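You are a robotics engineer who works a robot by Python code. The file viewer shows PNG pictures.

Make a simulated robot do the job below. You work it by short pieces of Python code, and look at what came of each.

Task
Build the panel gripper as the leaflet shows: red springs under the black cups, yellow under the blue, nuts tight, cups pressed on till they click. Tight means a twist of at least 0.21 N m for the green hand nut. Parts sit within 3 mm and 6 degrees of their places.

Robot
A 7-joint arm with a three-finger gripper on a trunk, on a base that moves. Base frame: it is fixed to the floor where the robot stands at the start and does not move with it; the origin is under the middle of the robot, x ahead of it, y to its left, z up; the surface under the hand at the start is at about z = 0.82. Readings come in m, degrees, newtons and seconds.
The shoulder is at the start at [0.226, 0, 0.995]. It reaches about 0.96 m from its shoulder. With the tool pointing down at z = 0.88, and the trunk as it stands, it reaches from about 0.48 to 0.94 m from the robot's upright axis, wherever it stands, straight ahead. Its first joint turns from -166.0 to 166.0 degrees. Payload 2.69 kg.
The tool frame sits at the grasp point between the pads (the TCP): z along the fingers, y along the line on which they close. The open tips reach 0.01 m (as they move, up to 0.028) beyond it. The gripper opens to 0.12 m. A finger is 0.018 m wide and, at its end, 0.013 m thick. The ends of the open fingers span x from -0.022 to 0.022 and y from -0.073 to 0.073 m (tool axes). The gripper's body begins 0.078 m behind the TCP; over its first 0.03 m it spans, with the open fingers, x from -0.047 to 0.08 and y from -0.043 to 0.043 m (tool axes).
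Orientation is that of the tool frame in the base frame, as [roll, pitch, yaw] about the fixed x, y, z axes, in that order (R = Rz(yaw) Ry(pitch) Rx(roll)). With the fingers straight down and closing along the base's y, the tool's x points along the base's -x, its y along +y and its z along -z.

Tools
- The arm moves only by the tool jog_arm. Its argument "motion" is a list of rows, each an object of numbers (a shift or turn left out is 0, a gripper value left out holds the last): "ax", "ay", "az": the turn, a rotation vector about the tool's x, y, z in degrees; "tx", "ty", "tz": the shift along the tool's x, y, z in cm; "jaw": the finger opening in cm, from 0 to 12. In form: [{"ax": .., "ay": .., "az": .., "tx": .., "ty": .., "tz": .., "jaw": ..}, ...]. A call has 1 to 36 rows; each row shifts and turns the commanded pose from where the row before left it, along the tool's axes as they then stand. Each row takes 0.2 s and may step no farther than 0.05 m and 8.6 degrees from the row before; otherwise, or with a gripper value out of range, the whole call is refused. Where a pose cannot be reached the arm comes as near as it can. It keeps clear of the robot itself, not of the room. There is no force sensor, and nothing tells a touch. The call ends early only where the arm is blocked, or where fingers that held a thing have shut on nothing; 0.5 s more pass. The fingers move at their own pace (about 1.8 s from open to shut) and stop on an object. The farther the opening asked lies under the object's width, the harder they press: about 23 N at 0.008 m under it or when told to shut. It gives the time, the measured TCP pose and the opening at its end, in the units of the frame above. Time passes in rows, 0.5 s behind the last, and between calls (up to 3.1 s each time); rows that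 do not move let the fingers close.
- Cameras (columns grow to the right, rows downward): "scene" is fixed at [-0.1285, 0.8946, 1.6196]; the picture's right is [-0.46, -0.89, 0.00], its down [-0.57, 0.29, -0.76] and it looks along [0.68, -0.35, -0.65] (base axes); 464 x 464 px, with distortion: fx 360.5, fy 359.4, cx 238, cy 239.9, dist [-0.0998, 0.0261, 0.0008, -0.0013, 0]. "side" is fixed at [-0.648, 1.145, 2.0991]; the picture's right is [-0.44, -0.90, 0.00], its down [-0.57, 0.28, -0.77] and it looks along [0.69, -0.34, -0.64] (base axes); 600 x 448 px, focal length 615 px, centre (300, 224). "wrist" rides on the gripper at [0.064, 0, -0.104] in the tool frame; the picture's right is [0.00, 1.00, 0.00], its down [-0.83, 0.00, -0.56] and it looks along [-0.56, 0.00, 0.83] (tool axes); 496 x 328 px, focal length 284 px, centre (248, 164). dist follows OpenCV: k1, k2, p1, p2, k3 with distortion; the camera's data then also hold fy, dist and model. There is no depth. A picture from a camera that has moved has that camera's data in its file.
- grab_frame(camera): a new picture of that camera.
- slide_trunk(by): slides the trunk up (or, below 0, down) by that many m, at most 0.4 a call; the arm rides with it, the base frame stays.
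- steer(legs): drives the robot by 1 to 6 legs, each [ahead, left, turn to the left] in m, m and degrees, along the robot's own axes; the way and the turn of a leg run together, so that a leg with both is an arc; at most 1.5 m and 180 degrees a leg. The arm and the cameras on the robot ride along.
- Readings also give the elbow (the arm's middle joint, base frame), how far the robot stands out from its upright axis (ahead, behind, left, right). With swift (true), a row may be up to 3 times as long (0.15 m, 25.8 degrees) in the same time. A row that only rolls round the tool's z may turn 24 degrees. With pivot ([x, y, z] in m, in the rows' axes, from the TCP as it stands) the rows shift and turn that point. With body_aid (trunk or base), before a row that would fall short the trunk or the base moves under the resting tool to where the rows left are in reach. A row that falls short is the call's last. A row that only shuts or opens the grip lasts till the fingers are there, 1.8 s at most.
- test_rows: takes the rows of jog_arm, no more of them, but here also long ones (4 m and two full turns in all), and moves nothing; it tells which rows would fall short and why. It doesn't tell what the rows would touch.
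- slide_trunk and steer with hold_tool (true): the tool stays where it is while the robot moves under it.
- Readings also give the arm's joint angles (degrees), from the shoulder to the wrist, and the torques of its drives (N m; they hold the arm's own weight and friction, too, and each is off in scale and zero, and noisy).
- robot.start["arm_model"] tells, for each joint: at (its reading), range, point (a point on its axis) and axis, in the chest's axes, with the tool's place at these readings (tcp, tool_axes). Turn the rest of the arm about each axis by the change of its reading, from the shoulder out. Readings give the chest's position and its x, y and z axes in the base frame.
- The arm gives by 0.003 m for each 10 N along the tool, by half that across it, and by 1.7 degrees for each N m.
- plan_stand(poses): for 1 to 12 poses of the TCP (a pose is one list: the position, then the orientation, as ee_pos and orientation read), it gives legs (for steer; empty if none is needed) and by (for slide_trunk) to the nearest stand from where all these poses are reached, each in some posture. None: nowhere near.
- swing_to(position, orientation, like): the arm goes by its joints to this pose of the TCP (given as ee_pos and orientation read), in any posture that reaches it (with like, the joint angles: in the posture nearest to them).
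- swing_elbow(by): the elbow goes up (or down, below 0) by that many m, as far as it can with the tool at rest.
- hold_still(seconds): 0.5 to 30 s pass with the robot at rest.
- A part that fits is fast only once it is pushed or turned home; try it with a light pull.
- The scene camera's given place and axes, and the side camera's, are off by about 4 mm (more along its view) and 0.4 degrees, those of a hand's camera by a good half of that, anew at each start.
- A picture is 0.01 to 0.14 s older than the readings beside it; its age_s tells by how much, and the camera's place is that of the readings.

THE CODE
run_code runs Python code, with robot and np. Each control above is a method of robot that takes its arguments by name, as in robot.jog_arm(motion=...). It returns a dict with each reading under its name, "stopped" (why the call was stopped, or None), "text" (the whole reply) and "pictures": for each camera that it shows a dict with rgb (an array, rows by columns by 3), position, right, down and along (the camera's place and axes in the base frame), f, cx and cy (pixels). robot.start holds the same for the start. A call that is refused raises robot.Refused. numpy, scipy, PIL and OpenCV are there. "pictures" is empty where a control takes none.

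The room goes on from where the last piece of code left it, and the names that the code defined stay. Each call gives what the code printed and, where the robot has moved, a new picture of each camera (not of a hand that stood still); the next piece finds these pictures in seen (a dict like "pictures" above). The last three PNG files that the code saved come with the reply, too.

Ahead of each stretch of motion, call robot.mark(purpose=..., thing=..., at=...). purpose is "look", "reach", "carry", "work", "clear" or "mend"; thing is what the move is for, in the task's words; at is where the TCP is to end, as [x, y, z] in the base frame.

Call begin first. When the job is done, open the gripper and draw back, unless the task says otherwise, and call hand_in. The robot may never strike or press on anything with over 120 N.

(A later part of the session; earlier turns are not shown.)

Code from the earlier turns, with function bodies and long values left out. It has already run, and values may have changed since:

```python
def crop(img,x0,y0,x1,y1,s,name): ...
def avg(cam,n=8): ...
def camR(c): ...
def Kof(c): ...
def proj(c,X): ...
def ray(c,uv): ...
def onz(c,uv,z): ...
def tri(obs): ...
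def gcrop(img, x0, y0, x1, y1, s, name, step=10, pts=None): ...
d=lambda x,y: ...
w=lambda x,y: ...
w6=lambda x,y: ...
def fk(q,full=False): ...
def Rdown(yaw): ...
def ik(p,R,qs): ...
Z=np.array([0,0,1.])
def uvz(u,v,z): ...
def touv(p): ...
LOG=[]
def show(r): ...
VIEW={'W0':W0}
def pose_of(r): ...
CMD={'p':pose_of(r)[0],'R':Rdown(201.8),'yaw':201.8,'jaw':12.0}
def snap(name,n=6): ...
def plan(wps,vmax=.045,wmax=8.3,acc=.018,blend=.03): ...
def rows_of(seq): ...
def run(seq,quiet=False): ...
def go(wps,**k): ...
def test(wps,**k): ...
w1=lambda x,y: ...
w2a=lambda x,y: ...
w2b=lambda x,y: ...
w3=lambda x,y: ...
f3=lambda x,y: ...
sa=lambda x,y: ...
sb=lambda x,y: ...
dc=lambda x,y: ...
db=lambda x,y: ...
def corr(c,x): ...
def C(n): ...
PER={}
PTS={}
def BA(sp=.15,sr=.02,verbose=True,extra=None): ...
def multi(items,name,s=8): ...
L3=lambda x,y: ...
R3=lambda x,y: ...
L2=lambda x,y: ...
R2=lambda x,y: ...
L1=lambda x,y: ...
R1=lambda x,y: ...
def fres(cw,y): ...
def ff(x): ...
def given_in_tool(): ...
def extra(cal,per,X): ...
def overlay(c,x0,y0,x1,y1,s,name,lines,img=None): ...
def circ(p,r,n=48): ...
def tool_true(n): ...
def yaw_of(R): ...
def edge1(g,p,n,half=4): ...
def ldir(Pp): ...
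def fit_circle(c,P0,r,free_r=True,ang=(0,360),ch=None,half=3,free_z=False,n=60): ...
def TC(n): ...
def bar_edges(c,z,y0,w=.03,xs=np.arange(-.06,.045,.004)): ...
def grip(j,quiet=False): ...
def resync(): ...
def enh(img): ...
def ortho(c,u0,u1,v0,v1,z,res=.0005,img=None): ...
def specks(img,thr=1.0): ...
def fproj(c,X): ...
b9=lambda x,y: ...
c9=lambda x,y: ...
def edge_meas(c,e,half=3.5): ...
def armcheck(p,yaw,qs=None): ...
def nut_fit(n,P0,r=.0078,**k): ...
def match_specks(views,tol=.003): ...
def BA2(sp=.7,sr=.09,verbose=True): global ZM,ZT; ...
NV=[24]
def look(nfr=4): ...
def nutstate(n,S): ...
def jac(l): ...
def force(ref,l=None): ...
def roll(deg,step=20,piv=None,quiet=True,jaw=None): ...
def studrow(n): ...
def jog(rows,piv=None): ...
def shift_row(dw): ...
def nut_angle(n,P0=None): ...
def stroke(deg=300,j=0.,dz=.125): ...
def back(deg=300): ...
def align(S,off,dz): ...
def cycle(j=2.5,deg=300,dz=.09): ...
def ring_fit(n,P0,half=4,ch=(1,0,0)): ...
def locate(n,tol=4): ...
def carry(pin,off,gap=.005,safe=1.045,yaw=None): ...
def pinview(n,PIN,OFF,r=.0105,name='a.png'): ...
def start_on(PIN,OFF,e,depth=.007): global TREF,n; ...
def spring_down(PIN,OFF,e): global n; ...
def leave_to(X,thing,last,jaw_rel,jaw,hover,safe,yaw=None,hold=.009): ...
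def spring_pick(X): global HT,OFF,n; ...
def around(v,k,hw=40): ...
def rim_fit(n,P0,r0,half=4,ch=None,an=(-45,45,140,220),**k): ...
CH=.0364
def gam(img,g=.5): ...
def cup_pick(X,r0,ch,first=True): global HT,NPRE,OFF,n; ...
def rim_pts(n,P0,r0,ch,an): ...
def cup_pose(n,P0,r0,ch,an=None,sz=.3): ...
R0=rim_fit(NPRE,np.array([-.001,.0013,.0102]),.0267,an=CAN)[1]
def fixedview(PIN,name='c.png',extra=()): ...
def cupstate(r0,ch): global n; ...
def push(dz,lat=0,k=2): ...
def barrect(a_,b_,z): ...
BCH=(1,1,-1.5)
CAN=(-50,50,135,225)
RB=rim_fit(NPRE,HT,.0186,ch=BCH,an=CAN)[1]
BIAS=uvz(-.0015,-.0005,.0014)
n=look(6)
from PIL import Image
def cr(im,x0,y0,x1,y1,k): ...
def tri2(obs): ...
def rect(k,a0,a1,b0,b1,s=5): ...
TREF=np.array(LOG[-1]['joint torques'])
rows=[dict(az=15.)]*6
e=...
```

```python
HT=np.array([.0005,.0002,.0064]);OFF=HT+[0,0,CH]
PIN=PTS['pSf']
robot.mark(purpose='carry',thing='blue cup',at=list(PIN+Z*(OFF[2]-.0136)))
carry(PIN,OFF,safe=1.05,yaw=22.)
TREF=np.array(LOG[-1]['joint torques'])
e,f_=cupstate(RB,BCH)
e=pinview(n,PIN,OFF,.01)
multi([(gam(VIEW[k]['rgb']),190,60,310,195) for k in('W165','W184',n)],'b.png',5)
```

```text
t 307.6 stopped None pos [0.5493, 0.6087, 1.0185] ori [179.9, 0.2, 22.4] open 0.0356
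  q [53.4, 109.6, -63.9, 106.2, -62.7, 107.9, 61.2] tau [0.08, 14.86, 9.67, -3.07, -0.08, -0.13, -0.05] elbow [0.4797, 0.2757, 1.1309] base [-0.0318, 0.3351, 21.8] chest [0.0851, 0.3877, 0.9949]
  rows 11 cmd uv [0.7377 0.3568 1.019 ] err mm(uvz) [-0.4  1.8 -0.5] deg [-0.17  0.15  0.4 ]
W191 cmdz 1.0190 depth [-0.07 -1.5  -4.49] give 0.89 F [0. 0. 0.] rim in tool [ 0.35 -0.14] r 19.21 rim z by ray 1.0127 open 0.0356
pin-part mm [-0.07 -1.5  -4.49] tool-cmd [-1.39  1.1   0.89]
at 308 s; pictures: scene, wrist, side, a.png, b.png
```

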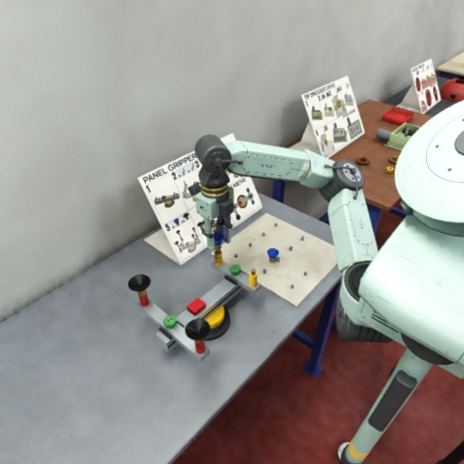

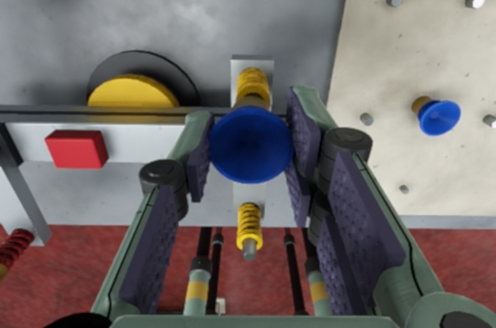

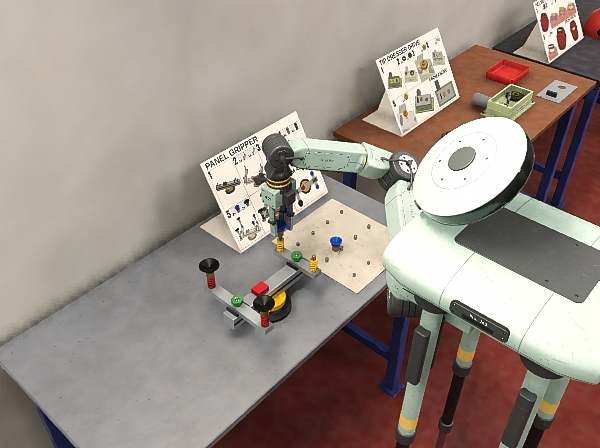

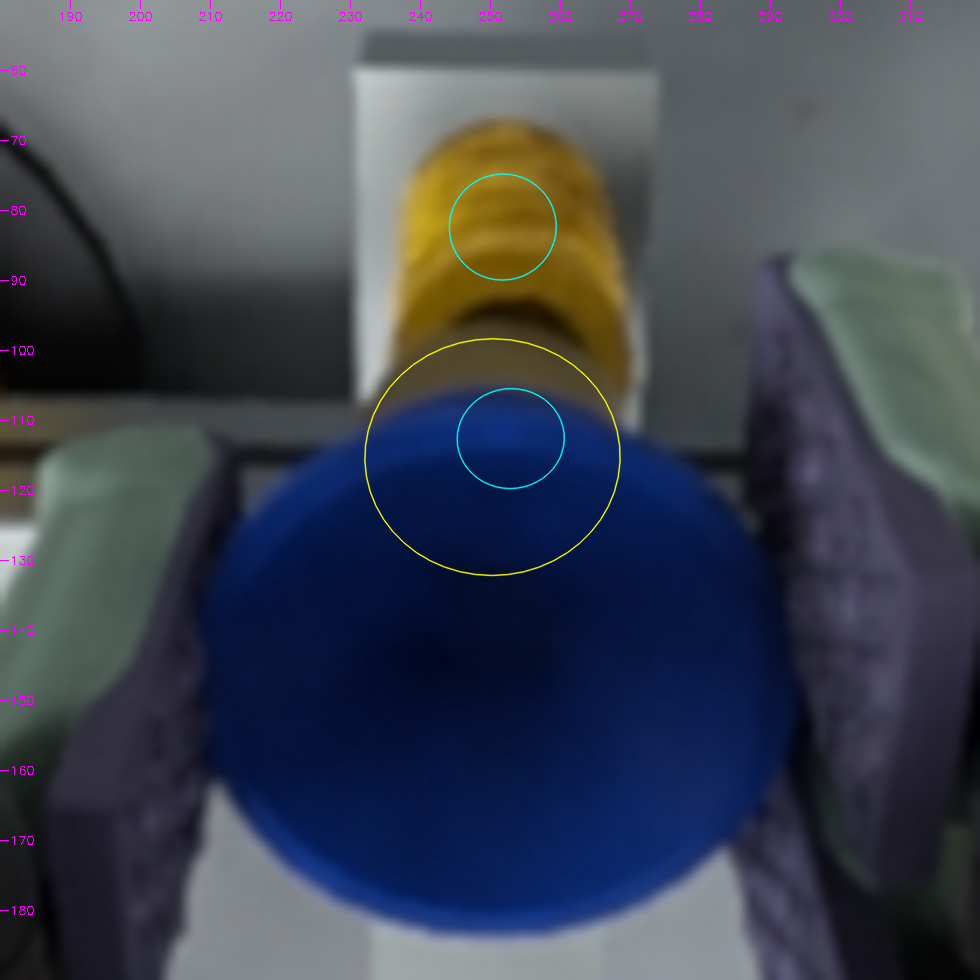

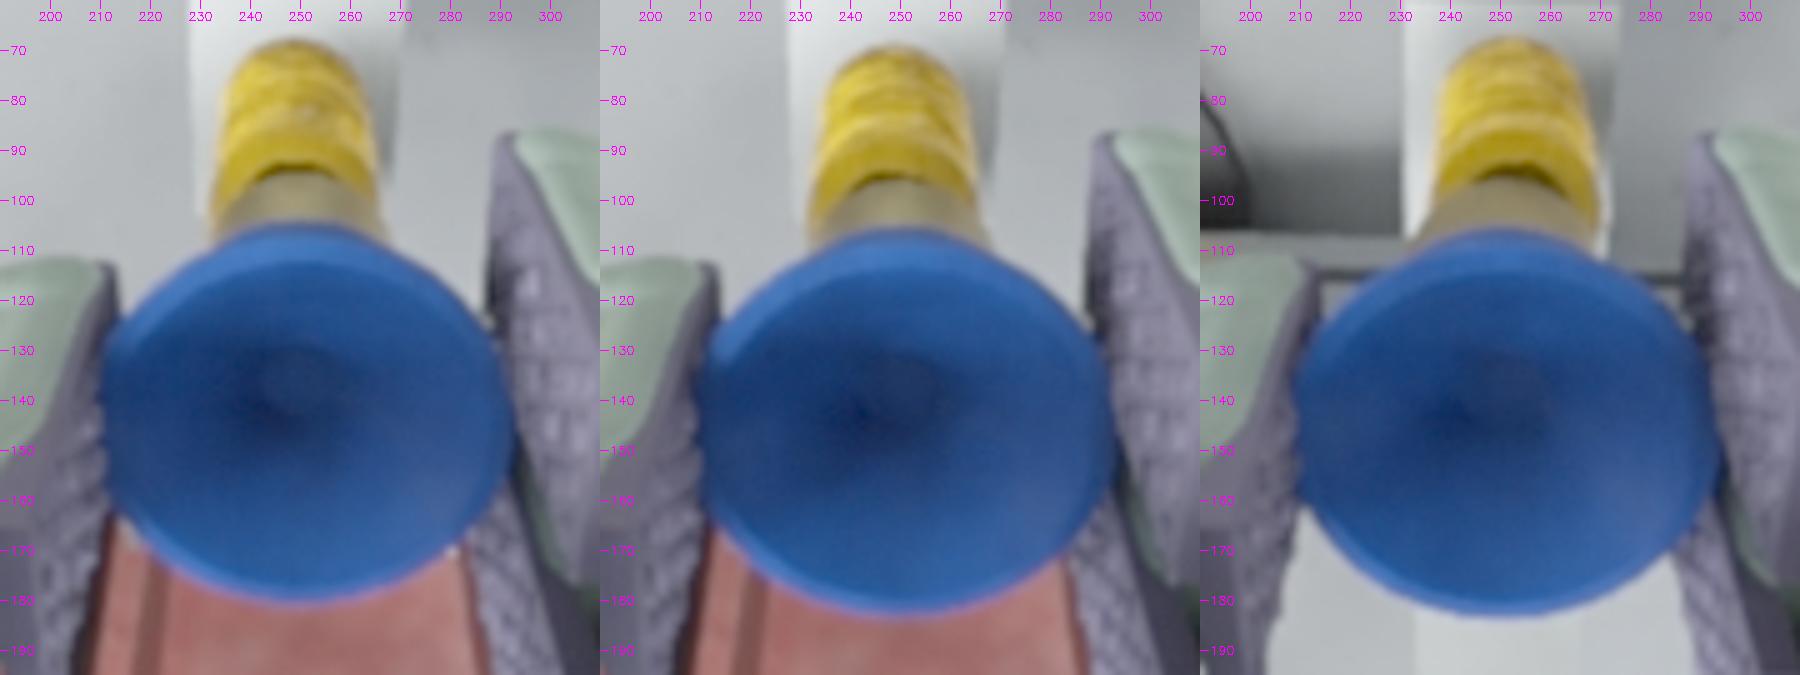

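```python
HT=np.array([.00085,.0001,.0064]);OFF=HT+[0,0,CH]
n=look(16);c=C(n);Pn=PTS['pSn']
at=lambda z:np.r_[Pn[:2],z]
overlay(c,225,195,275,270,14,'a.png',[circ(at(.9187),.010),circ(at(.9579),.010),(circ(at(.9726),.0043),(255,0,255))])
gcrop(gam(VIEW[n]['rgb']),225,195,275,270,14,'b.png')
gcrop(gam(VIEW[n]['rgb']),400,85,475,145,14,'c.png')
```

```text
W192 specks 71 per [-0.75 -0.14 -0.21  0.05 -0.04  0.09] med 0.2
at 308 s; pictures: a.png, b.png, c.png
```

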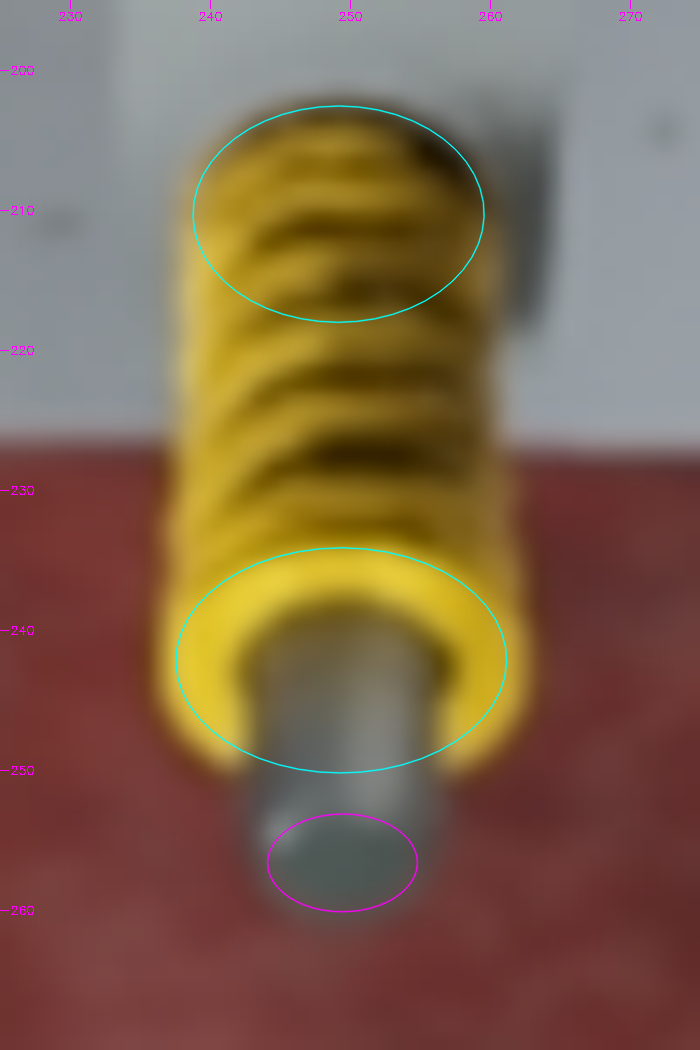

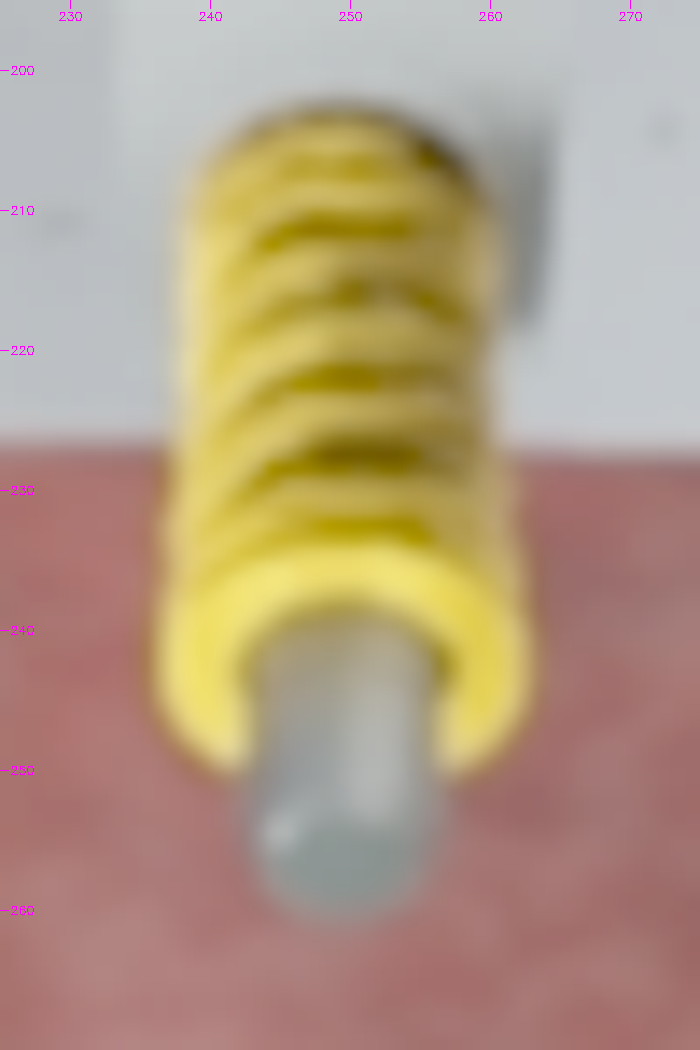

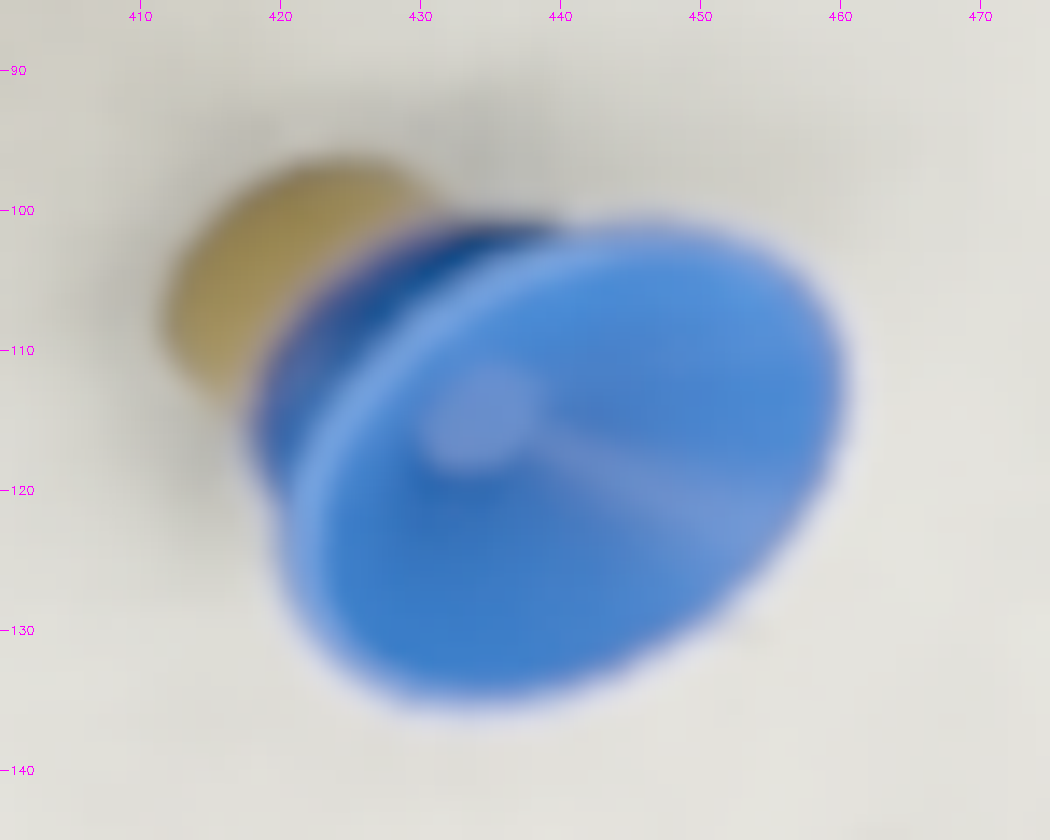

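```python
e,f_=cupstate(RB,BCH)
push(.002,e*[.8,.8,0]); e,f_=cupstate(RB,BCH)
assert np.linalg.norm(e[:2])<.0011
robot.mark(purpose='work',thing='blue cup',at=list(PIN+Z*(OFF[2]-.0136)))
push(-e[2]+.0134+.0058,e*[.6,.6,0],k=4); e,f_=cupstate(RB,BCH)
```

```text
W193 cmdz 1.0190 depth [-0.44 -1.57 -4.44] give 0.84 F [0. 0. 0.] rim in tool [ 0.   -0.01] r 19.22 rim z by ray 1.0126 open 0.0356
W194 cmdz 1.0170 depth [-0.28  0.32 -1.99] give 0.39 F [-0.1 -0.2 -0.2] rim in tool [ 0.14 -0.04] r 19.40 rim z by ray 1.0103 open 0.0356
W195 cmdz 0.9959 depth [ 0.19 -0.02 13.48] give 6.11 F [-0.8 -1.6 15.9] rim in tool [-0.12  0.02] r 19.27 rim z by ray 0.9962 open 0.0359
at 309 s; pictures: scene, wrist, side
```

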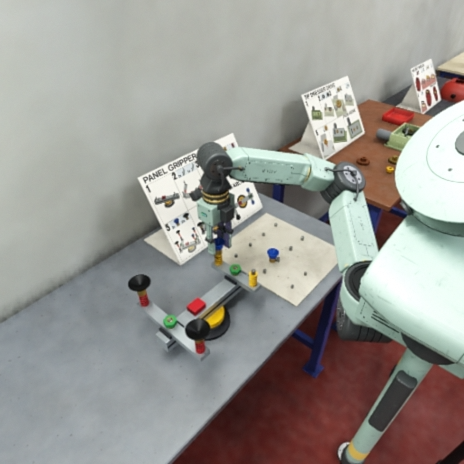

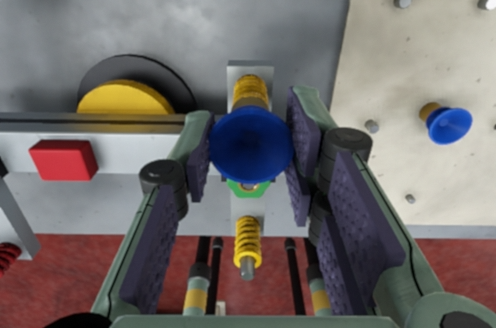

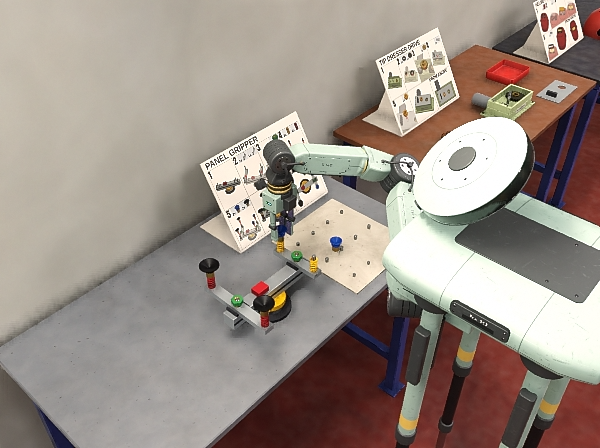

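```python
robot.mark(purpose='work',thing='blue cup',at=list(CMD['p']+Z*.008))
for dz in (-.006,-.001,-.001):
    push(dz,k=1); e,f_=cupstate(RB,BCH); print('   ',LOG[-1]['joint torques'])
    if e[2]<.0123: break
```

```text
W196 cmdz 1.0019 depth [-0.19 -0.04 13.74] give -0.15 F [ 0.3  0.2 -0.6] rim in tool [-0.13 -0.1 ] r 19.33 rim z by ray 0.9953 open 0.0354
    [-0.83, 15.63, 9.22, -3.47, -0.05, 0.06, -0.15]
W197 cmdz 1.0029 depth [-0.05 -0.05 13.72] give -1.13 F [ 0.5  0.6 -4.1] rim in tool [-0.1  -0.07] r 19.32 rim z by ray 0.9954 open 0.0354
    [-0.22, 16.32, 10.44, -3.89, -0.04, 0.11, -0.14]
W198 cmdz 1.0039 depth [ 0.05 -0.05 13.68] give -2.08 F [-0.3  0.3 -3.2] rim in tool [-0.1  -0.05] r 19.27 rim z by ray 0.9956 open 0.0354
    [-0.52, 15.87, 10.39, -3.84, -0.18, -0.02, -0.13]
at 310 s; pictures: scene, wrist, side
```

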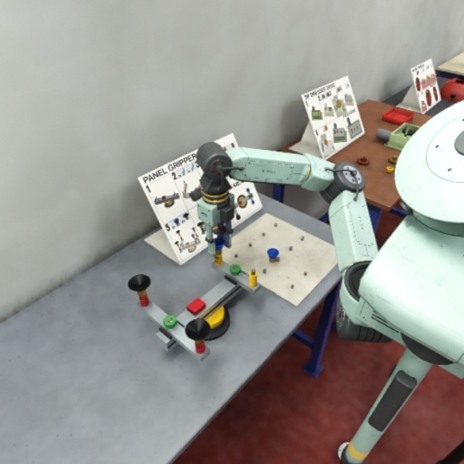

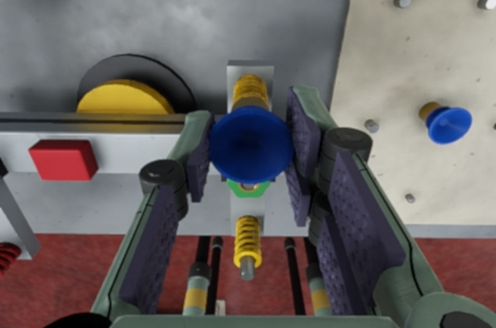

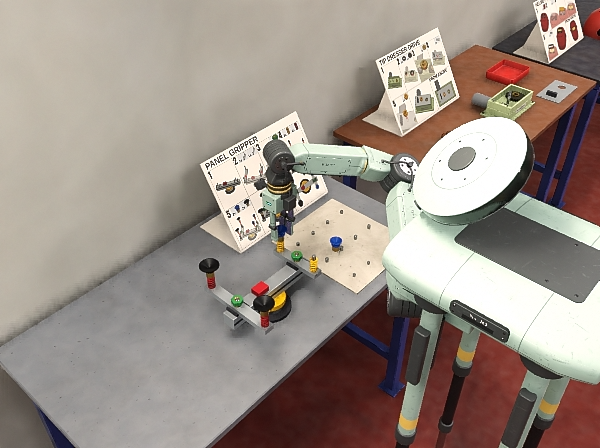

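```python
X=PTS['blu1']
leave_to(X,'blue cup','blue cup',5.0,5.0,.045,1.05,hold=.01)
cup_pick(X,.0186,BCH)
```

```text
t 314.1 stopped None pos [0.5717, 0.4116, 0.9036] ori [179.9, 0.1, 22.3] open 0.05
  q [86.8, 104.1, -74.4, 120.5, -69.9, 95.9, 36.2] tau [-0.4, 14.11, 10.43, -2.32, -0.12, -0.1, -0.13] elbow [0.3574, 0.1241, 1.0924] base [-0.0318, 0.3351, 21.8] chest [0.0862, 0.3869, 0.9953]
  rows 12 cmd uv [0.6839 0.1669 0.9065] err mm(uvz) [ 0.4  0.6 -2.9] deg [-0.13  0.05  0.3 ]
W199 specks 34 per [-0.57 -0.65  0.82 -0.06 -0.01  0.02] med 0.14
[0.0013 0.0005 0.0434] (array([0.0011, 0.0003, 0.0434]), np.float64(0.018706424536365212), np.float64(0.056673718176018795))
t 315.3 stopped None pos [0.5732, 0.412, 0.8732] ori [-180.0, 0.0, 22.4] open 0.05
  q [86.7, 102.0, -78.2, 122.1, -73.5, 93.4, 36.6] tau [-0.21, 14.78, 9.96, -2.6, -0.16, -0.07, -0.07] elbow [0.3575, 0.1185, 1.0772] base [-0.0318, 0.3351, 21.8] chest [0.0862, 0.3869, 0.9953]
  rows 4 cmd uv [0.6849 0.1667 0.8731] err mm(uvz) [0.9 0.6 0.1] deg [0.  0.  0.4]
W200 specks 33 per [-0.7   0.18  0.33 -0.02  0.09  0.04] med 0.16
[-0.0004 -0.0001  0.0115] (array([-0.0007, -0.0001,  0.0115]), np.float64(0.018787895166740492), np.float64(0.05852258924823883))
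open 0.0362
W201 specks 27 per [-0.77  0.26  0.32 -0.07  0.1   0.05] med 0.14
(array([-0.0003,  0.0002,  0.0114]), np.float64(0.019084556385637077), np.float64(0.07078547468210641))
at 316 s; pictures: scene, wrist, side, b.png
```

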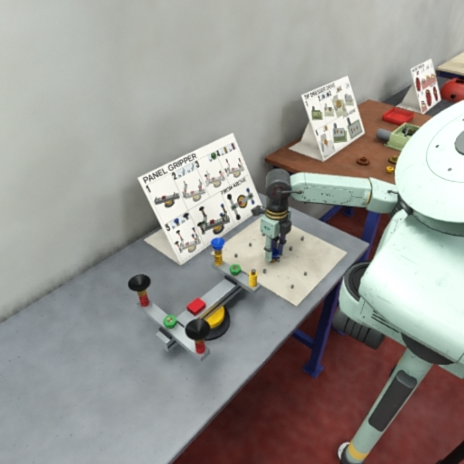

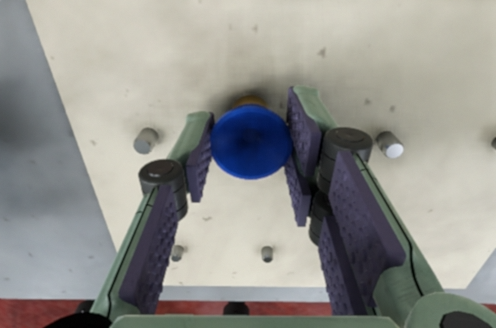

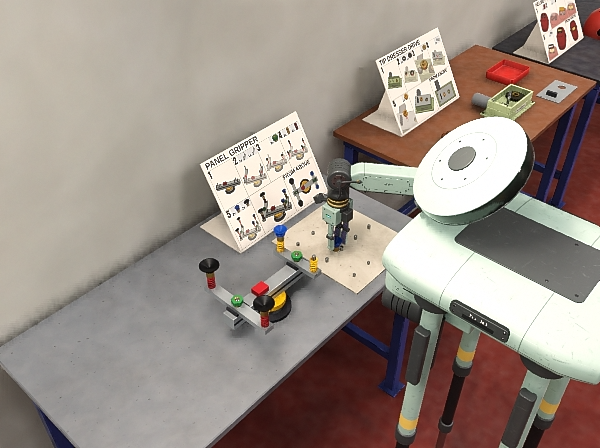

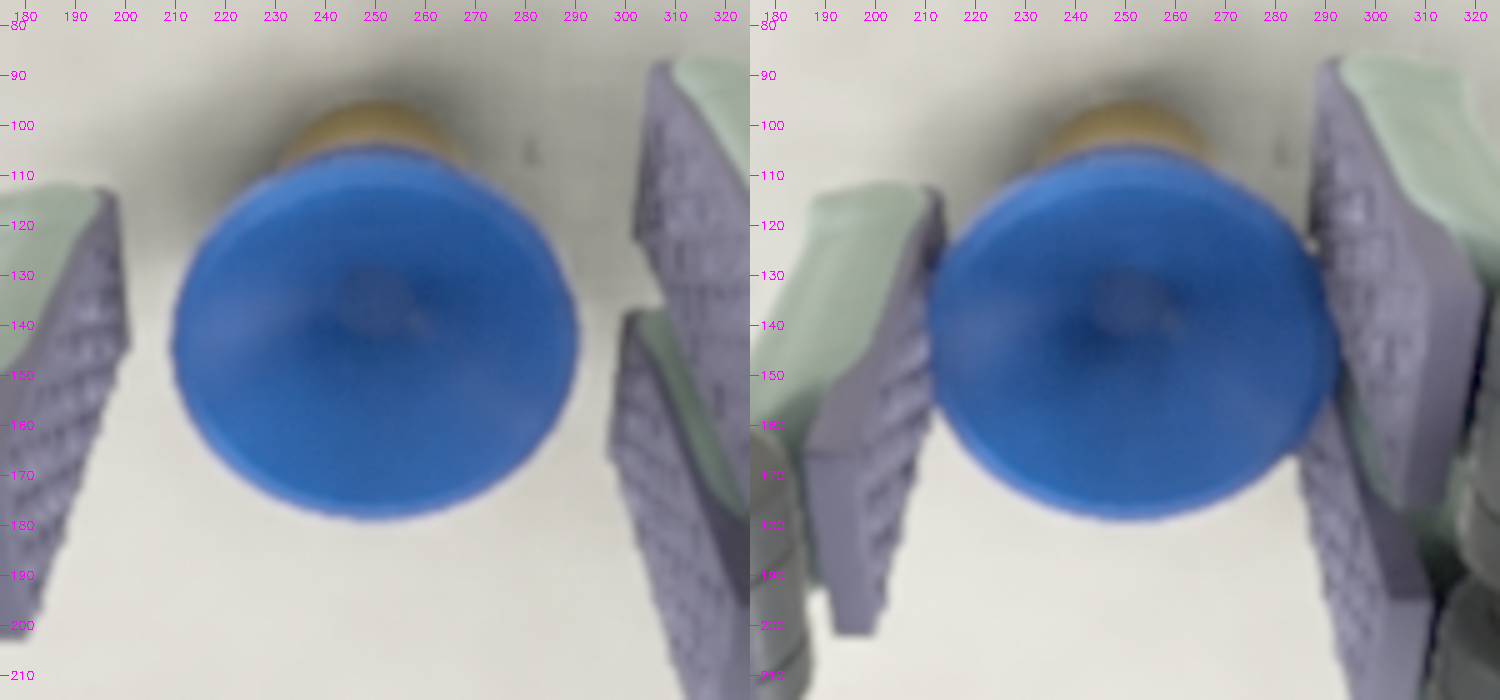

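```python
OFF=np.array([-.0006,.0002,HT[2]+CH])
PIN=PTS['pSn']
robot.mark(purpose='carry',thing='blue cup',at=list(PIN+Z*(OFF[2]-.0136)))
carry(PIN,OFF,safe=1.05)
TREF=np.array(LOG[-1]['joint torques'])
e,f_=cupstate(RB,BCH)
e=pinview(n,PIN,OFF,.011)
```

```text
t 319.5 stopped None pos [0.436, 0.5627, 1.0238] ori [-180.0, 0.1, 22.3] open 0.0362
  q [68.6, 115.1, -53.7, 125.1, -48.0, 101.2, 68.7] tau [0.02, 10.53, 8.24, -5.12, -0.13, -0.09, -0.1] elbow [0.4185, 0.2138, 1.1682] base [-0.0318, 0.3351, 21.8] chest [0.0862, 0.387, 0.9949]
  rows 13 cmd uv [0.6147 0.3571 1.024 ] err mm(uvz) [ 0.4  1.3 -0.2] deg [-0.04  0.09  0.3 ]
W202 cmdz 1.0240 depth [-1.43 -0.5  -3.48] give -0.12 F [0. 0. 0.] rim in tool [-0.17 -0.06] r 19.22 rim z by ray 1.0098 open 0.0362
pin-part mm [-1.43 -0.5  -3.48] tool-cmd [-0.01  0.08 -0.12]
at 319 s; pictures: scene, wrist, side, a.png
```

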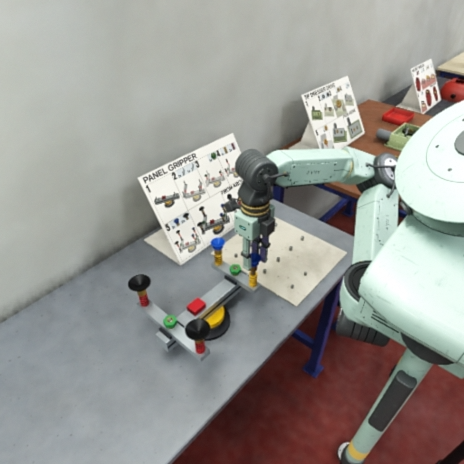

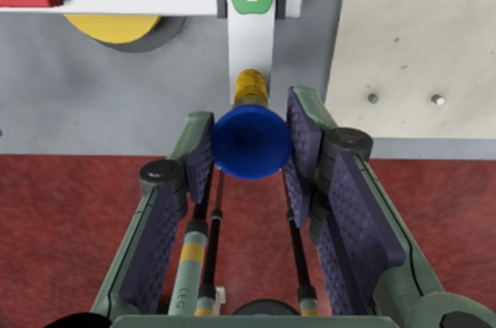

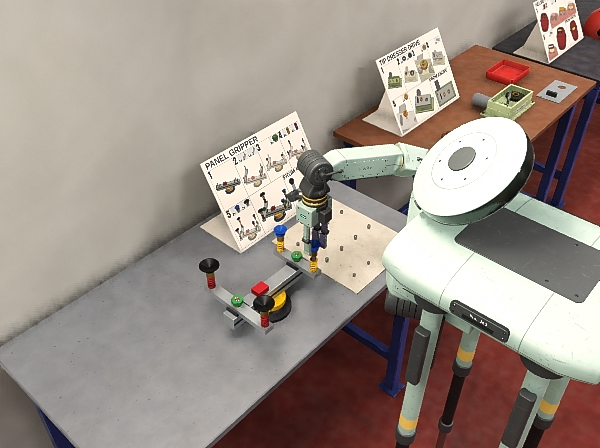

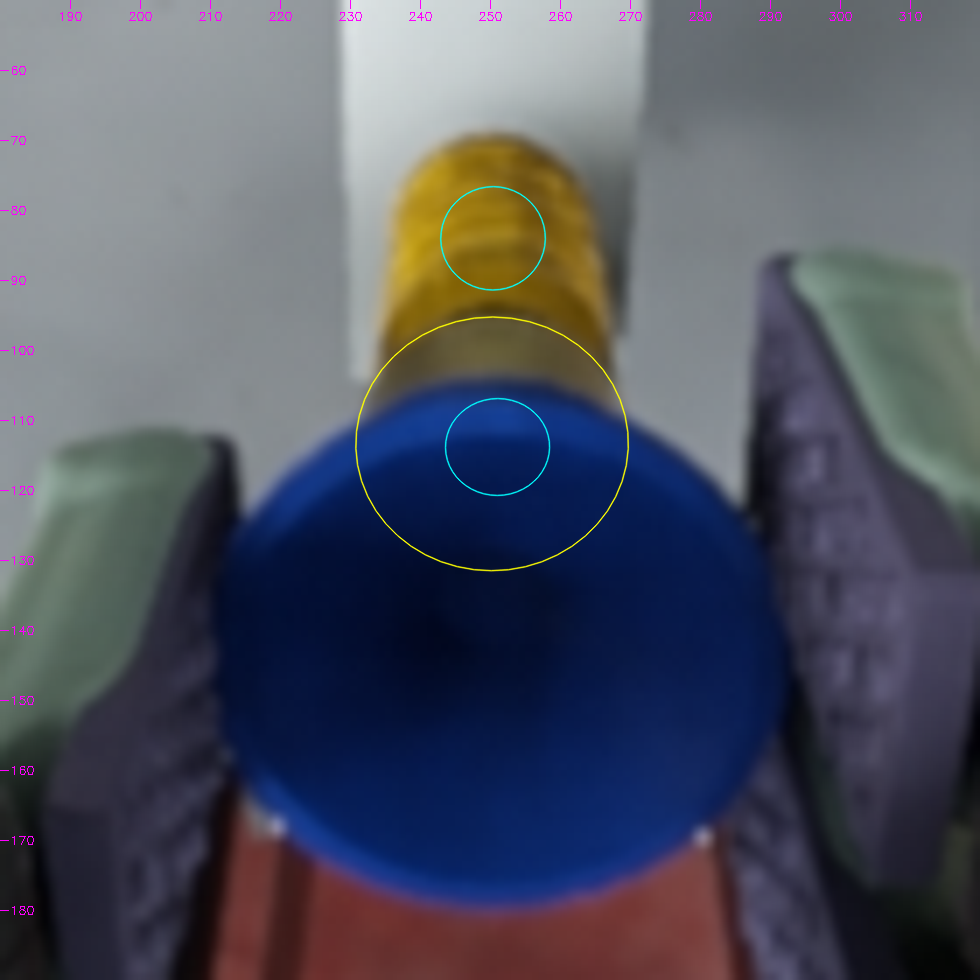

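```python
def press_and_try(r0,ch,thing,e,over=.0058):
    robot.mark(purpose='work',thing=thing,at=list(PIN+Z*(OFF[2]-.0136)))
    if np.linalg.norm(e[:2])>.0008:
        push(max(-e[2]-.0022,.0005),e*[.7,.7,0]); e,f_=cupstate(r0,ch)
    assert np.linalg.norm(e[:2])<.0012
    push(-e[2]+.0134+over,e*[.6,.6,0],k=4); e,f_=cupstate(r0,ch)
    assert e[2]>.0125
    d0=e[2];g=(tool_true(n)[0]-CMD['p'])[2]
    push(-g-.0015,k=3); e,f_=cupstate(r0,ch)
    print('rise in the pull %.2f mm'%((d0-e[2])*1000)); return e
e=press_and_try(RB,BCH,'blue cup',e,.0055)
```

```text
W203 cmdz 1.0227 depth [-0.44  0.25 -3.04] give 0.72 F [ 0.2 -0.   0.7] rim in tool [-0.16 -0.11] r 19.22 rim z by ray 1.0112 open 0.0362
W204 cmdz 1.0008 depth [ 0.36 -0.24 13.49] give 6.13 F [ 2.3  0.7 20. ] rim in tool [-0.27 -0.06] r 19.21 rim z by ray 0.9963 open 0.0362
W205 cmdz 1.0084 depth [-0.01 -0.34 13.67] give -1.68 F [ 4.4  0.7 -5. ] rim in tool [-0.33 -0.02] r 19.25 rim z by ray 0.9955 open 0.0362
rise in the pull -0.18 mm
at 322 s; pictures: scene, wrist, side
```

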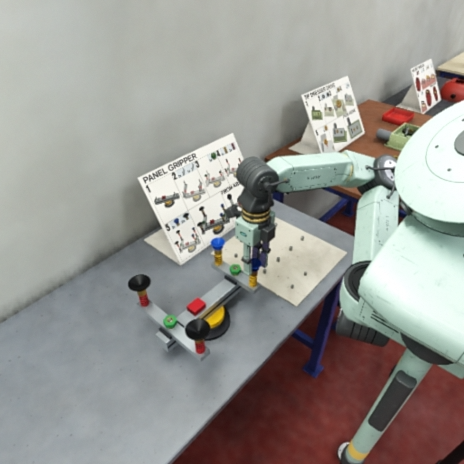

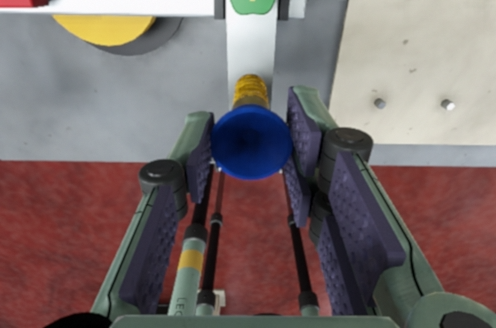

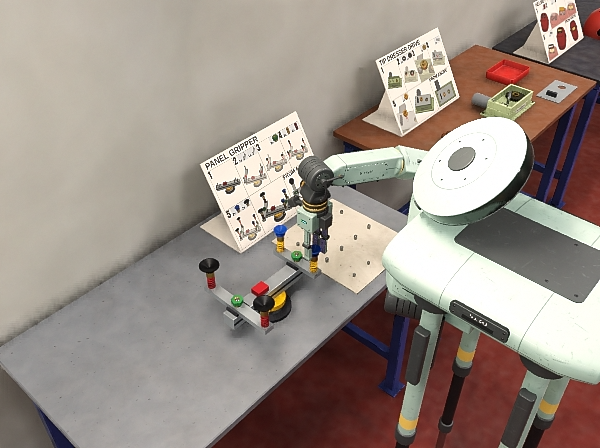

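```python
PIN=PTS['pLn'];X=np.r_[PIN[:2],.9955]
def leave_mend(X,thing,last,jaw_rel,jaw,hover=.045,safe=1.05):
    up=CMD['p'].copy();up[2]=safe
    robot.mark(purpose='clear',thing=last,at=list(up));grip(jaw_rel,True)
    robot.mark(purpose='mend',thing=thing,at=list(X+Z*.01))
    go([(up,None,None),(np.r_[X[:2],safe],None,jaw),(X+Z*hover,None,None,.03)],vmax=.042,blend=.012)
leave_mend(X,'black cup','blue cup',5.0,6.4)
cup_pick(X,R0,None)
```

```text
t 325.0 stopped None pos [0.3121, 0.7602, 1.0408] ori [179.9, 0.0, 22.2] open 0.0622
  q [19.9, 116.4, -60.6, 112.5, -53.3, 103.8, 103.7] tau [-0.54, 13.0, 8.83, -4.75, 0.01, 0.06, -0.04] elbow [0.4932, 0.4673, 1.173] base [-0.0318, 0.3351, 21.8] chest [0.0856, 0.3872, 0.9952]
  rows 9 cmd uv [0.5762 0.5875 1.0405] err mm(uvz) [-2.1  0.4  0.3] deg [-0.09 -0.04  0.2 ]
W206 specks 43 per [ 0.03 -1.36  0.93  0.1  -0.16  0.01] med 0.13
[0.0014 0.0004 0.0449] (array([0.0009, 0.0007, 0.0449]), np.float64(0.026747493904250907), np.float64(0.054588650374769176))
t 326.1 stopped None pos [0.3141, 0.759, 1.0063] ori [-180.0, 0.0, 22.2] open 0.0622
  q [20.9, 114.2, -63.3, 116.8, -55.9, 100.4, 104.5] tau [-0.86, 13.44, 8.42, -4.52, -0.09, -0.02, -0.16] elbow [0.4996, 0.4646, 1.1584] base [-0.0318, 0.3351, 21.8] chest [0.0856, 0.3871, 0.9952]
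  rows 4 cmd uv [0.5772 0.587  1.0056] err mm(uvz) [-1.7 -1.   0.7] deg [0.  0.  0.2]
W207 specks 39 per [ 0.38  0.99  0.23 -0.05  0.05  0.07] med 0.14
[ 0.0011 -0.0011  0.0104] (array([ 0.0013, -0.0007,  0.0104]), np.float64(0.02678616505219099), np.float64(0.06222415224764466))
open 0.0524
W208 specks 39 per [ 0.64 -0.42  0.08  0.04  0.01  0.12] med 0.1
(array([0.0004, 0.0005, 0.0105]), np.float64(0.026967988557754792), np.float64(0.05714575954494233))
at 327 s; pictures: scene, wrist, side, b.png
```

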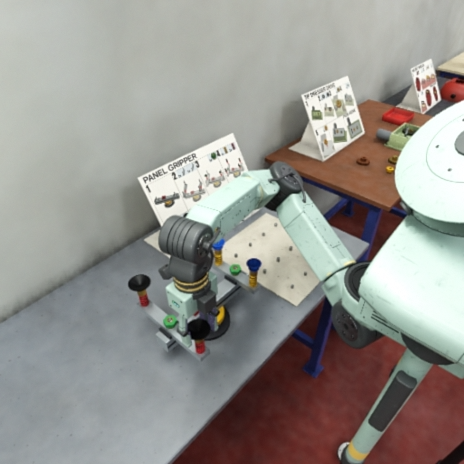

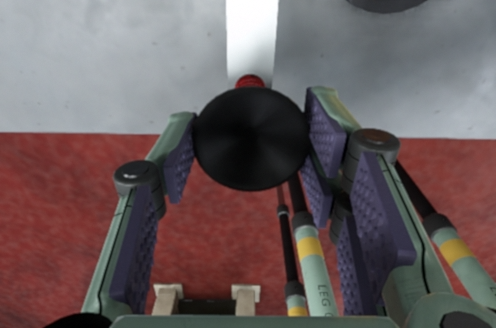

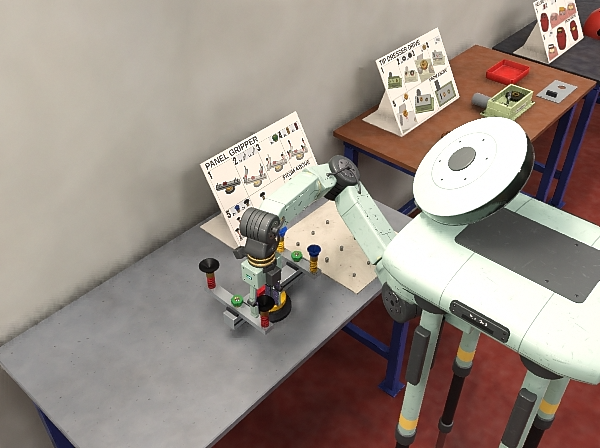

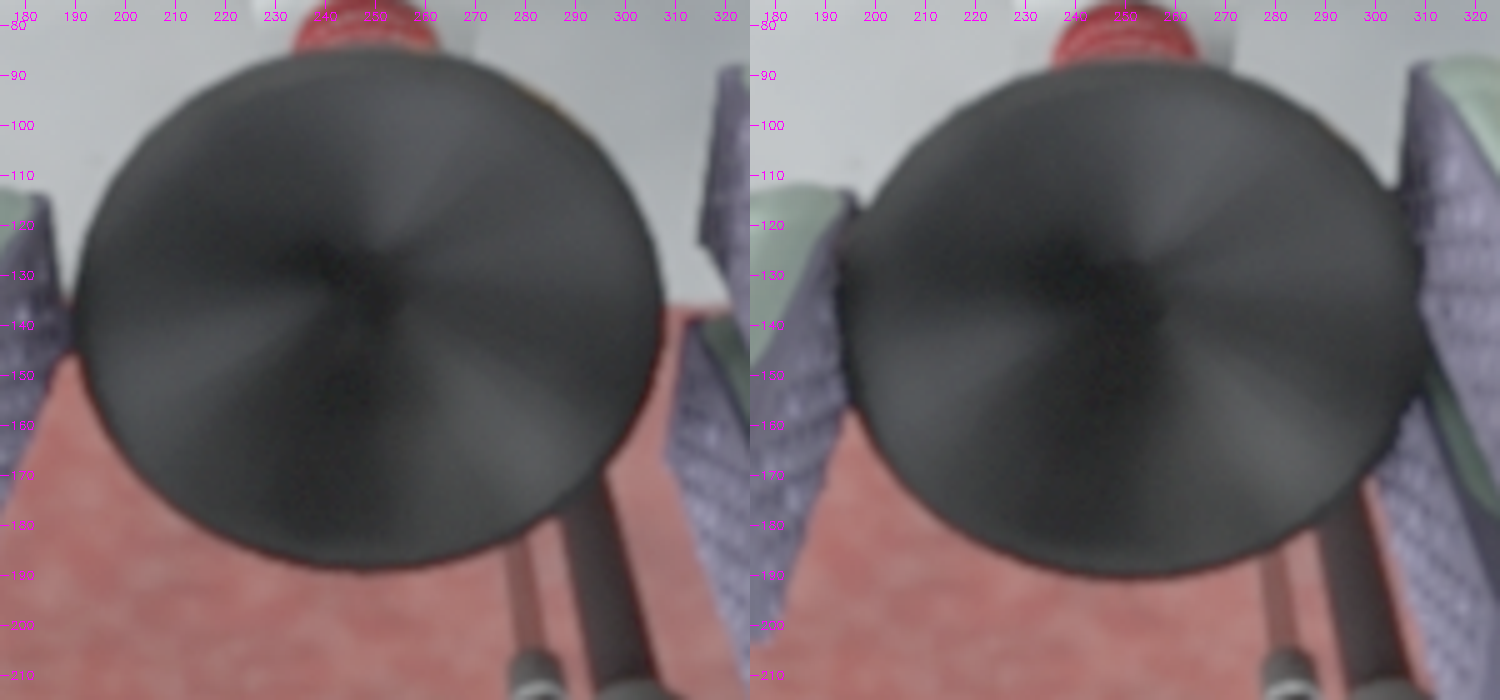

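```python
def redo_black():
    global TREF
    p0=CMD['p'].copy()
    robot.mark(purpose='mend',thing='black cup',at=list(p0+Z*.017))
    go([(p0+Z*.038,None,None)],vmax=.03,acc=.012)
    e,f_=cupstate(R0,None)
    go([(CMD['p']+e*[.5,.5,1]+Z*.0028,None,None)],vmax=.03,acc=.012)
    TREF=np.array(LOG[-1]['joint torques'])
    e,f_=cupstate(R0,None)
    return press_and_try(R0,None,'black cup',e,.0058)
e,f_=cupstate(R0,None)
e=redo_black()
```

```text
W209 cmdz 1.0056 depth [-0.12  0.5  13.47] give 0.44 F [-0.7  2.7 -2. ] rim in tool [ 0.   -0.03] r 26.96 rim z by ray 0.9952 open 0.0524
t 328.3 stopped None pos [0.3147, 0.7607, 1.0441] ori [-179.9, 0.3, 22.3] open 0.0524
  q [20.2, 116.3, -60.2, 112.3, -53.2, 104.1, 103.5] tau [-1.01, 13.22, 8.49, -4.68, -0.04, 0.05, -0.05] elbow [0.4934, 0.4647, 1.169] base [-0.0318, 0.3351, 21.8] chest [0.0857, 0.3872, 0.9957]
  rows 3 cmd uv [0.5783 0.5877 1.0436] err mm(uvz) [-1.6 -0.3  0.5] deg [-0.02  0.32  0.3 ]
W210 cmdz 1.0436 depth [  0.44   1.41 -24.23] give 0.13 F [ 1.   0.5 -2.4] rim in tool [ 0.04 -0.02] r 27.01 rim z by ray 1.0340 open 0.0524
t 329.2 stopped None pos [0.3154, 0.7616, 1.023] ori [180.0, 0.2, 22.3] open 0.0524
  q [20.5, 115.1, -62.0, 114.7, -54.8, 102.0, 103.9] tau [-0.37, 12.19, 9.01, -4.44, -0.08, -0.12, -0.05] elbow [0.497, 0.4647, 1.1617] base [-0.0318, 0.3351, 21.8] chest [0.0856, 0.3871, 0.9957]
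  rows 2 cmd uv [0.5785 0.5884 1.0222] err mm(uvz) [-0.8 -0.5  0.8] deg [-0.08  0.19  0.3 ]
W211 cmdz 1.0222 depth [-0.06  1.13 -3.04] give 0.37 F [0. 0. 0.] rim in tool [ 0.04 -0.03] r 26.99 rim z by ray 1.0120 open 0.0524
W212 cmdz 1.0214 depth [ 0.3   0.17 -2.73] give 0.90 F [ 0.1  0.4 -1.1] rim in tool [0.04 0.01] r 27.01 rim z by ray 1.0121 open 0.0524
W213 cmdz 0.9994 depth [ 0.11 -0.39 13.48] give 6.62 F [ 1.2 -1.  16. ] rim in tool [-0.03 -0.01] r 26.99 rim z by ray 0.9961 open 0.0524
W214 cmdz 1.0075 depth [-0.16 -0.42 12.14] give -0.15 F [-0.3  0.1 -2.7] rim in tool [-0.07  0.02] r 26.99 rim z by ray 0.9967 open 0.0524
rise in the pull 1.34 mm
at 332 s; pictures: scene, wrist, side
```

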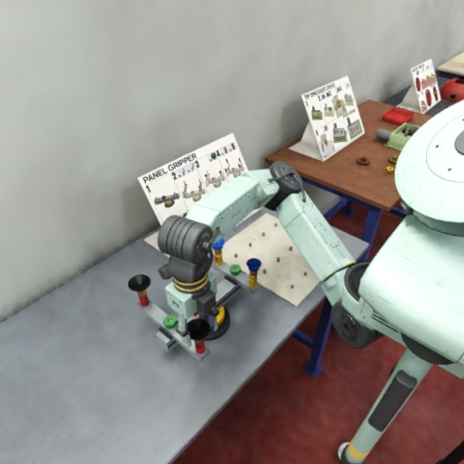

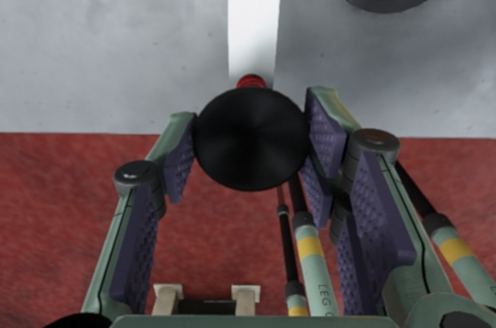

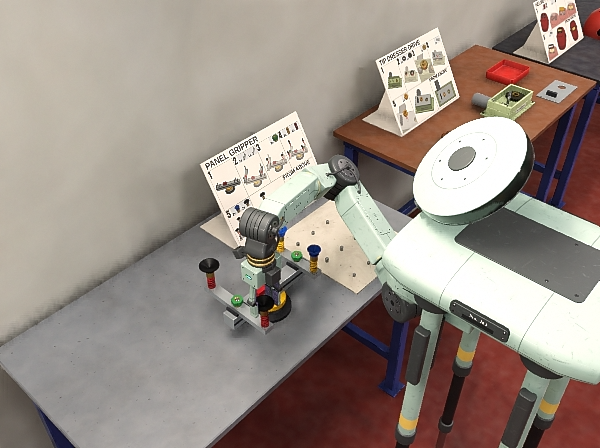

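```python
PARK=uvz(.6752,.428,.9021)
tg=PARK-Rdown(22.)@OFF-BIAS*[1,1,0]+Z*.0002
up=CMD['p'].copy();up[2]=1.05;ov=tg.copy();ov[2]=1.03
seq=plan([(up,None,None),(ov,None,None),(tg+Z*.012,None,None,.03),(tg,None,None,.007)],vmax=.04,acc=.014,blend=.045)
for s_ in seq: print((touv(s_[0])*1000).round(1))
print(robot.test_rows(motion=rows_of(seq))['text'][:200])
assert all(np.linalg.norm((s_[0]-CMD['p'])[:2])<.0008 for s_ in seq[:4] if s_[0][2]<CMD['p'][2]+.016)
robot.mark(purpose='mend',thing='black cup',at=list(tg))
run(seq)
n=look();p,R=tool_true(n);print('cup bottom - park',(touv(p+R@OFF-PARK)*1000).round(2),'give',(p-CMD['p'])[2]);print(rim_fit(n,HT,R0,5,ch=None,an=CAN),HT)
```

```text
[ 578.7  589.3 1018.7]
[ 579.8  587.5 1041.4]
[ 596.3  560.4 1046.4]
[ 615.4  529.  1042.5]
[ 634.5  497.7 1038.6]
[ 653.5  466.3 1034.7]
[ 670.7  438.2 1026. ]
[ 676.2  429.1 1001.3]
[676.3 429.  976.1]
[676.3 429.  962.1]
[676.3 429.  955.6]
[676.3 429.  949.2]
every row is in reach
t 334.5 stopped None pos [0.467, 0.6493, 0.9503] ori [-180.0, -0.1, 22.3] open 0.0524
  q [49.2, 107.1, -67.6, 121.6, -63.4, 98.9, 77.5] tau [-0.87, 13.86, 8.78, -2.86, 0.01, -0.21, -0.05] elbow [0.4976, 0.2956, 1.1119] base [-0.0318, 0.3351, 21.8] chest [0.0858, 0.3868, 0.9952]
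  rows 12 cmd uv [0.6763 0.429  0.9492] err mm(uvz) [-0.  -1.9  1.1] deg [ 0.04 -0.09  0.3 ]
W215 specks 18 per [ 0.5  -0.27  0.04  0.01  0.    0.07] med 0.15
cup bottom - park [ 0.77 -0.62  1.43] give 0.0012323553090459738
(array([0.0005, 0.0006, 0.0105]), np.float64(0.027019812608528447), np.float64(0.058607098409570874)) [0.0004 0.0005 0.0105]
at 335 s; pictures: scene, wrist, side
```

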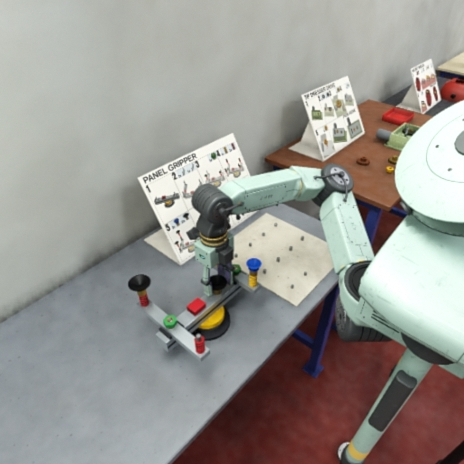

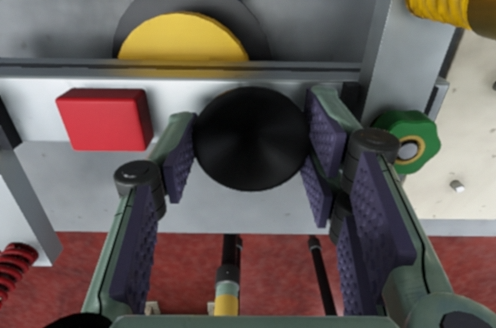

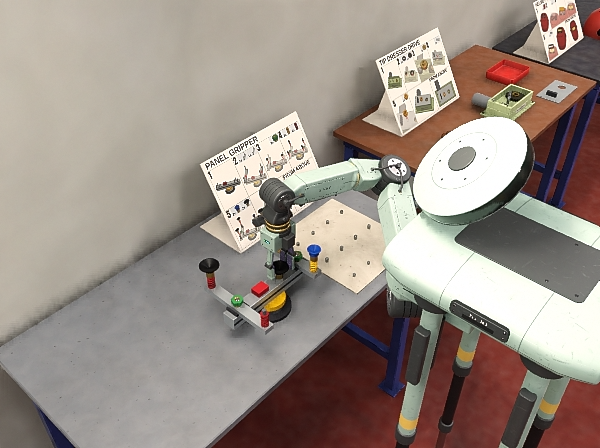

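```python
push(.002,k=1)
PIN=PTS['pLf'];X=np.r_[PIN[:2],.9955]
up=CMD['p'].copy();up[2]=1.035
robot.mark(purpose='clear',thing='black cup',at=list(up));grip(6.4,True)
n=look();p,R=tool_true(n);hh=R.T@(PARK+Z*CH-p);o=rim_fit(n,hh,R0,ch=None,an=(50,310));print(hh,o,LOG[-1]['opening'])
PK=p+R@o[0];print(touv(PK));assert abs(o[0][1])<.003 and o[2]<.25
robot.mark(purpose='mend',thing='black cup',at=list(X+Z*.01))
go([(up,None,None),(np.r_[X[:2],1.048],None,None),(X+Z*.045,None,None,.03)],vmax=.042,blend=.04)
cup_pick(X,R0,None)
```

```text
W216 specks 11 per [ 0.24 -0.41 -0.84  0.04 -0.01  0.07] med 0.14
[-0.0003 -0.0002  0.0082] (array([-0.    ,  0.0007,  0.0082]), np.float64(0.027014045702704853), np.float64(0.048703041623032045)) 0.0644
[0.6755 0.4271 0.9385]
t 337.7 stopped None pos [0.4991, 0.834, 1.0416] ori [179.8, 0.1, 22.3] open 0.0638
  q [16.3, 117.6, -77.7, 81.5, -63.4, 104.9, 71.3] tau [0.19, 17.97, 9.85, -3.25, -0.12, -0.11, -0.05] elbow [0.4883, 0.4894, 1.1709] base [-0.0318, 0.3351, 21.8] chest [0.086, 0.387, 0.9956]
  rows 8 cmd uv [0.7763 0.5845 1.0405] err mm(uvz) [-1.1  1.8  1.1] deg [-0.22  0.02  0.3 ]
W217 specks 66 per [ 0.49  0.13  1.63 -0.09 -0.    0.16] med 0.14
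[0.0023 0.0002 0.0455] (array([ 0.002 , -0.0003,  0.0455]), np.float64(0.026718547664239235), np.float64(0.1262909076816983))
t 338.8 stopped None pos [0.5014, 0.8352, 1.0051] ori [179.9, -0.1, 22.3] open 0.0638
  q [17.5, 115.1, -79.4, 85.5, -65.3, 101.5, 72.4] tau [0.09, 18.39, 10.18, -3.55, -0.02, -0.08, -0.14] elbow [0.497, 0.4849, 1.1505] base [-0.0318, 0.3351, 21.8] chest [0.086, 0.3869, 0.9956]
  rows 4 cmd uv [0.7781 0.5849 1.005 ] err mm(uvz) [-0.4  1.6  0.1] deg [-0.05 -0.13  0.3 ]
W218 specks 67 per [-0.09  0.29 -0.67  0.03 -0.03  0.14] med 0.15
[-0.0012  0.0009  0.0098] (array([-0.0014,  0.0003,  0.0098]), np.float64(0.02681579350724641), np.float64(0.06725662313289762))
open 0.0518
W219 specks 70 per [-0.3  -0.09  0.27 -0.03  0.02  0.12] med 0.13
(array([0.0001, 0.0005, 0.0097]), np.float64(0.02702195402635866), np.float64(0.08252957183726636))
at 340 s; pictures: scene, wrist, side, b.png
```

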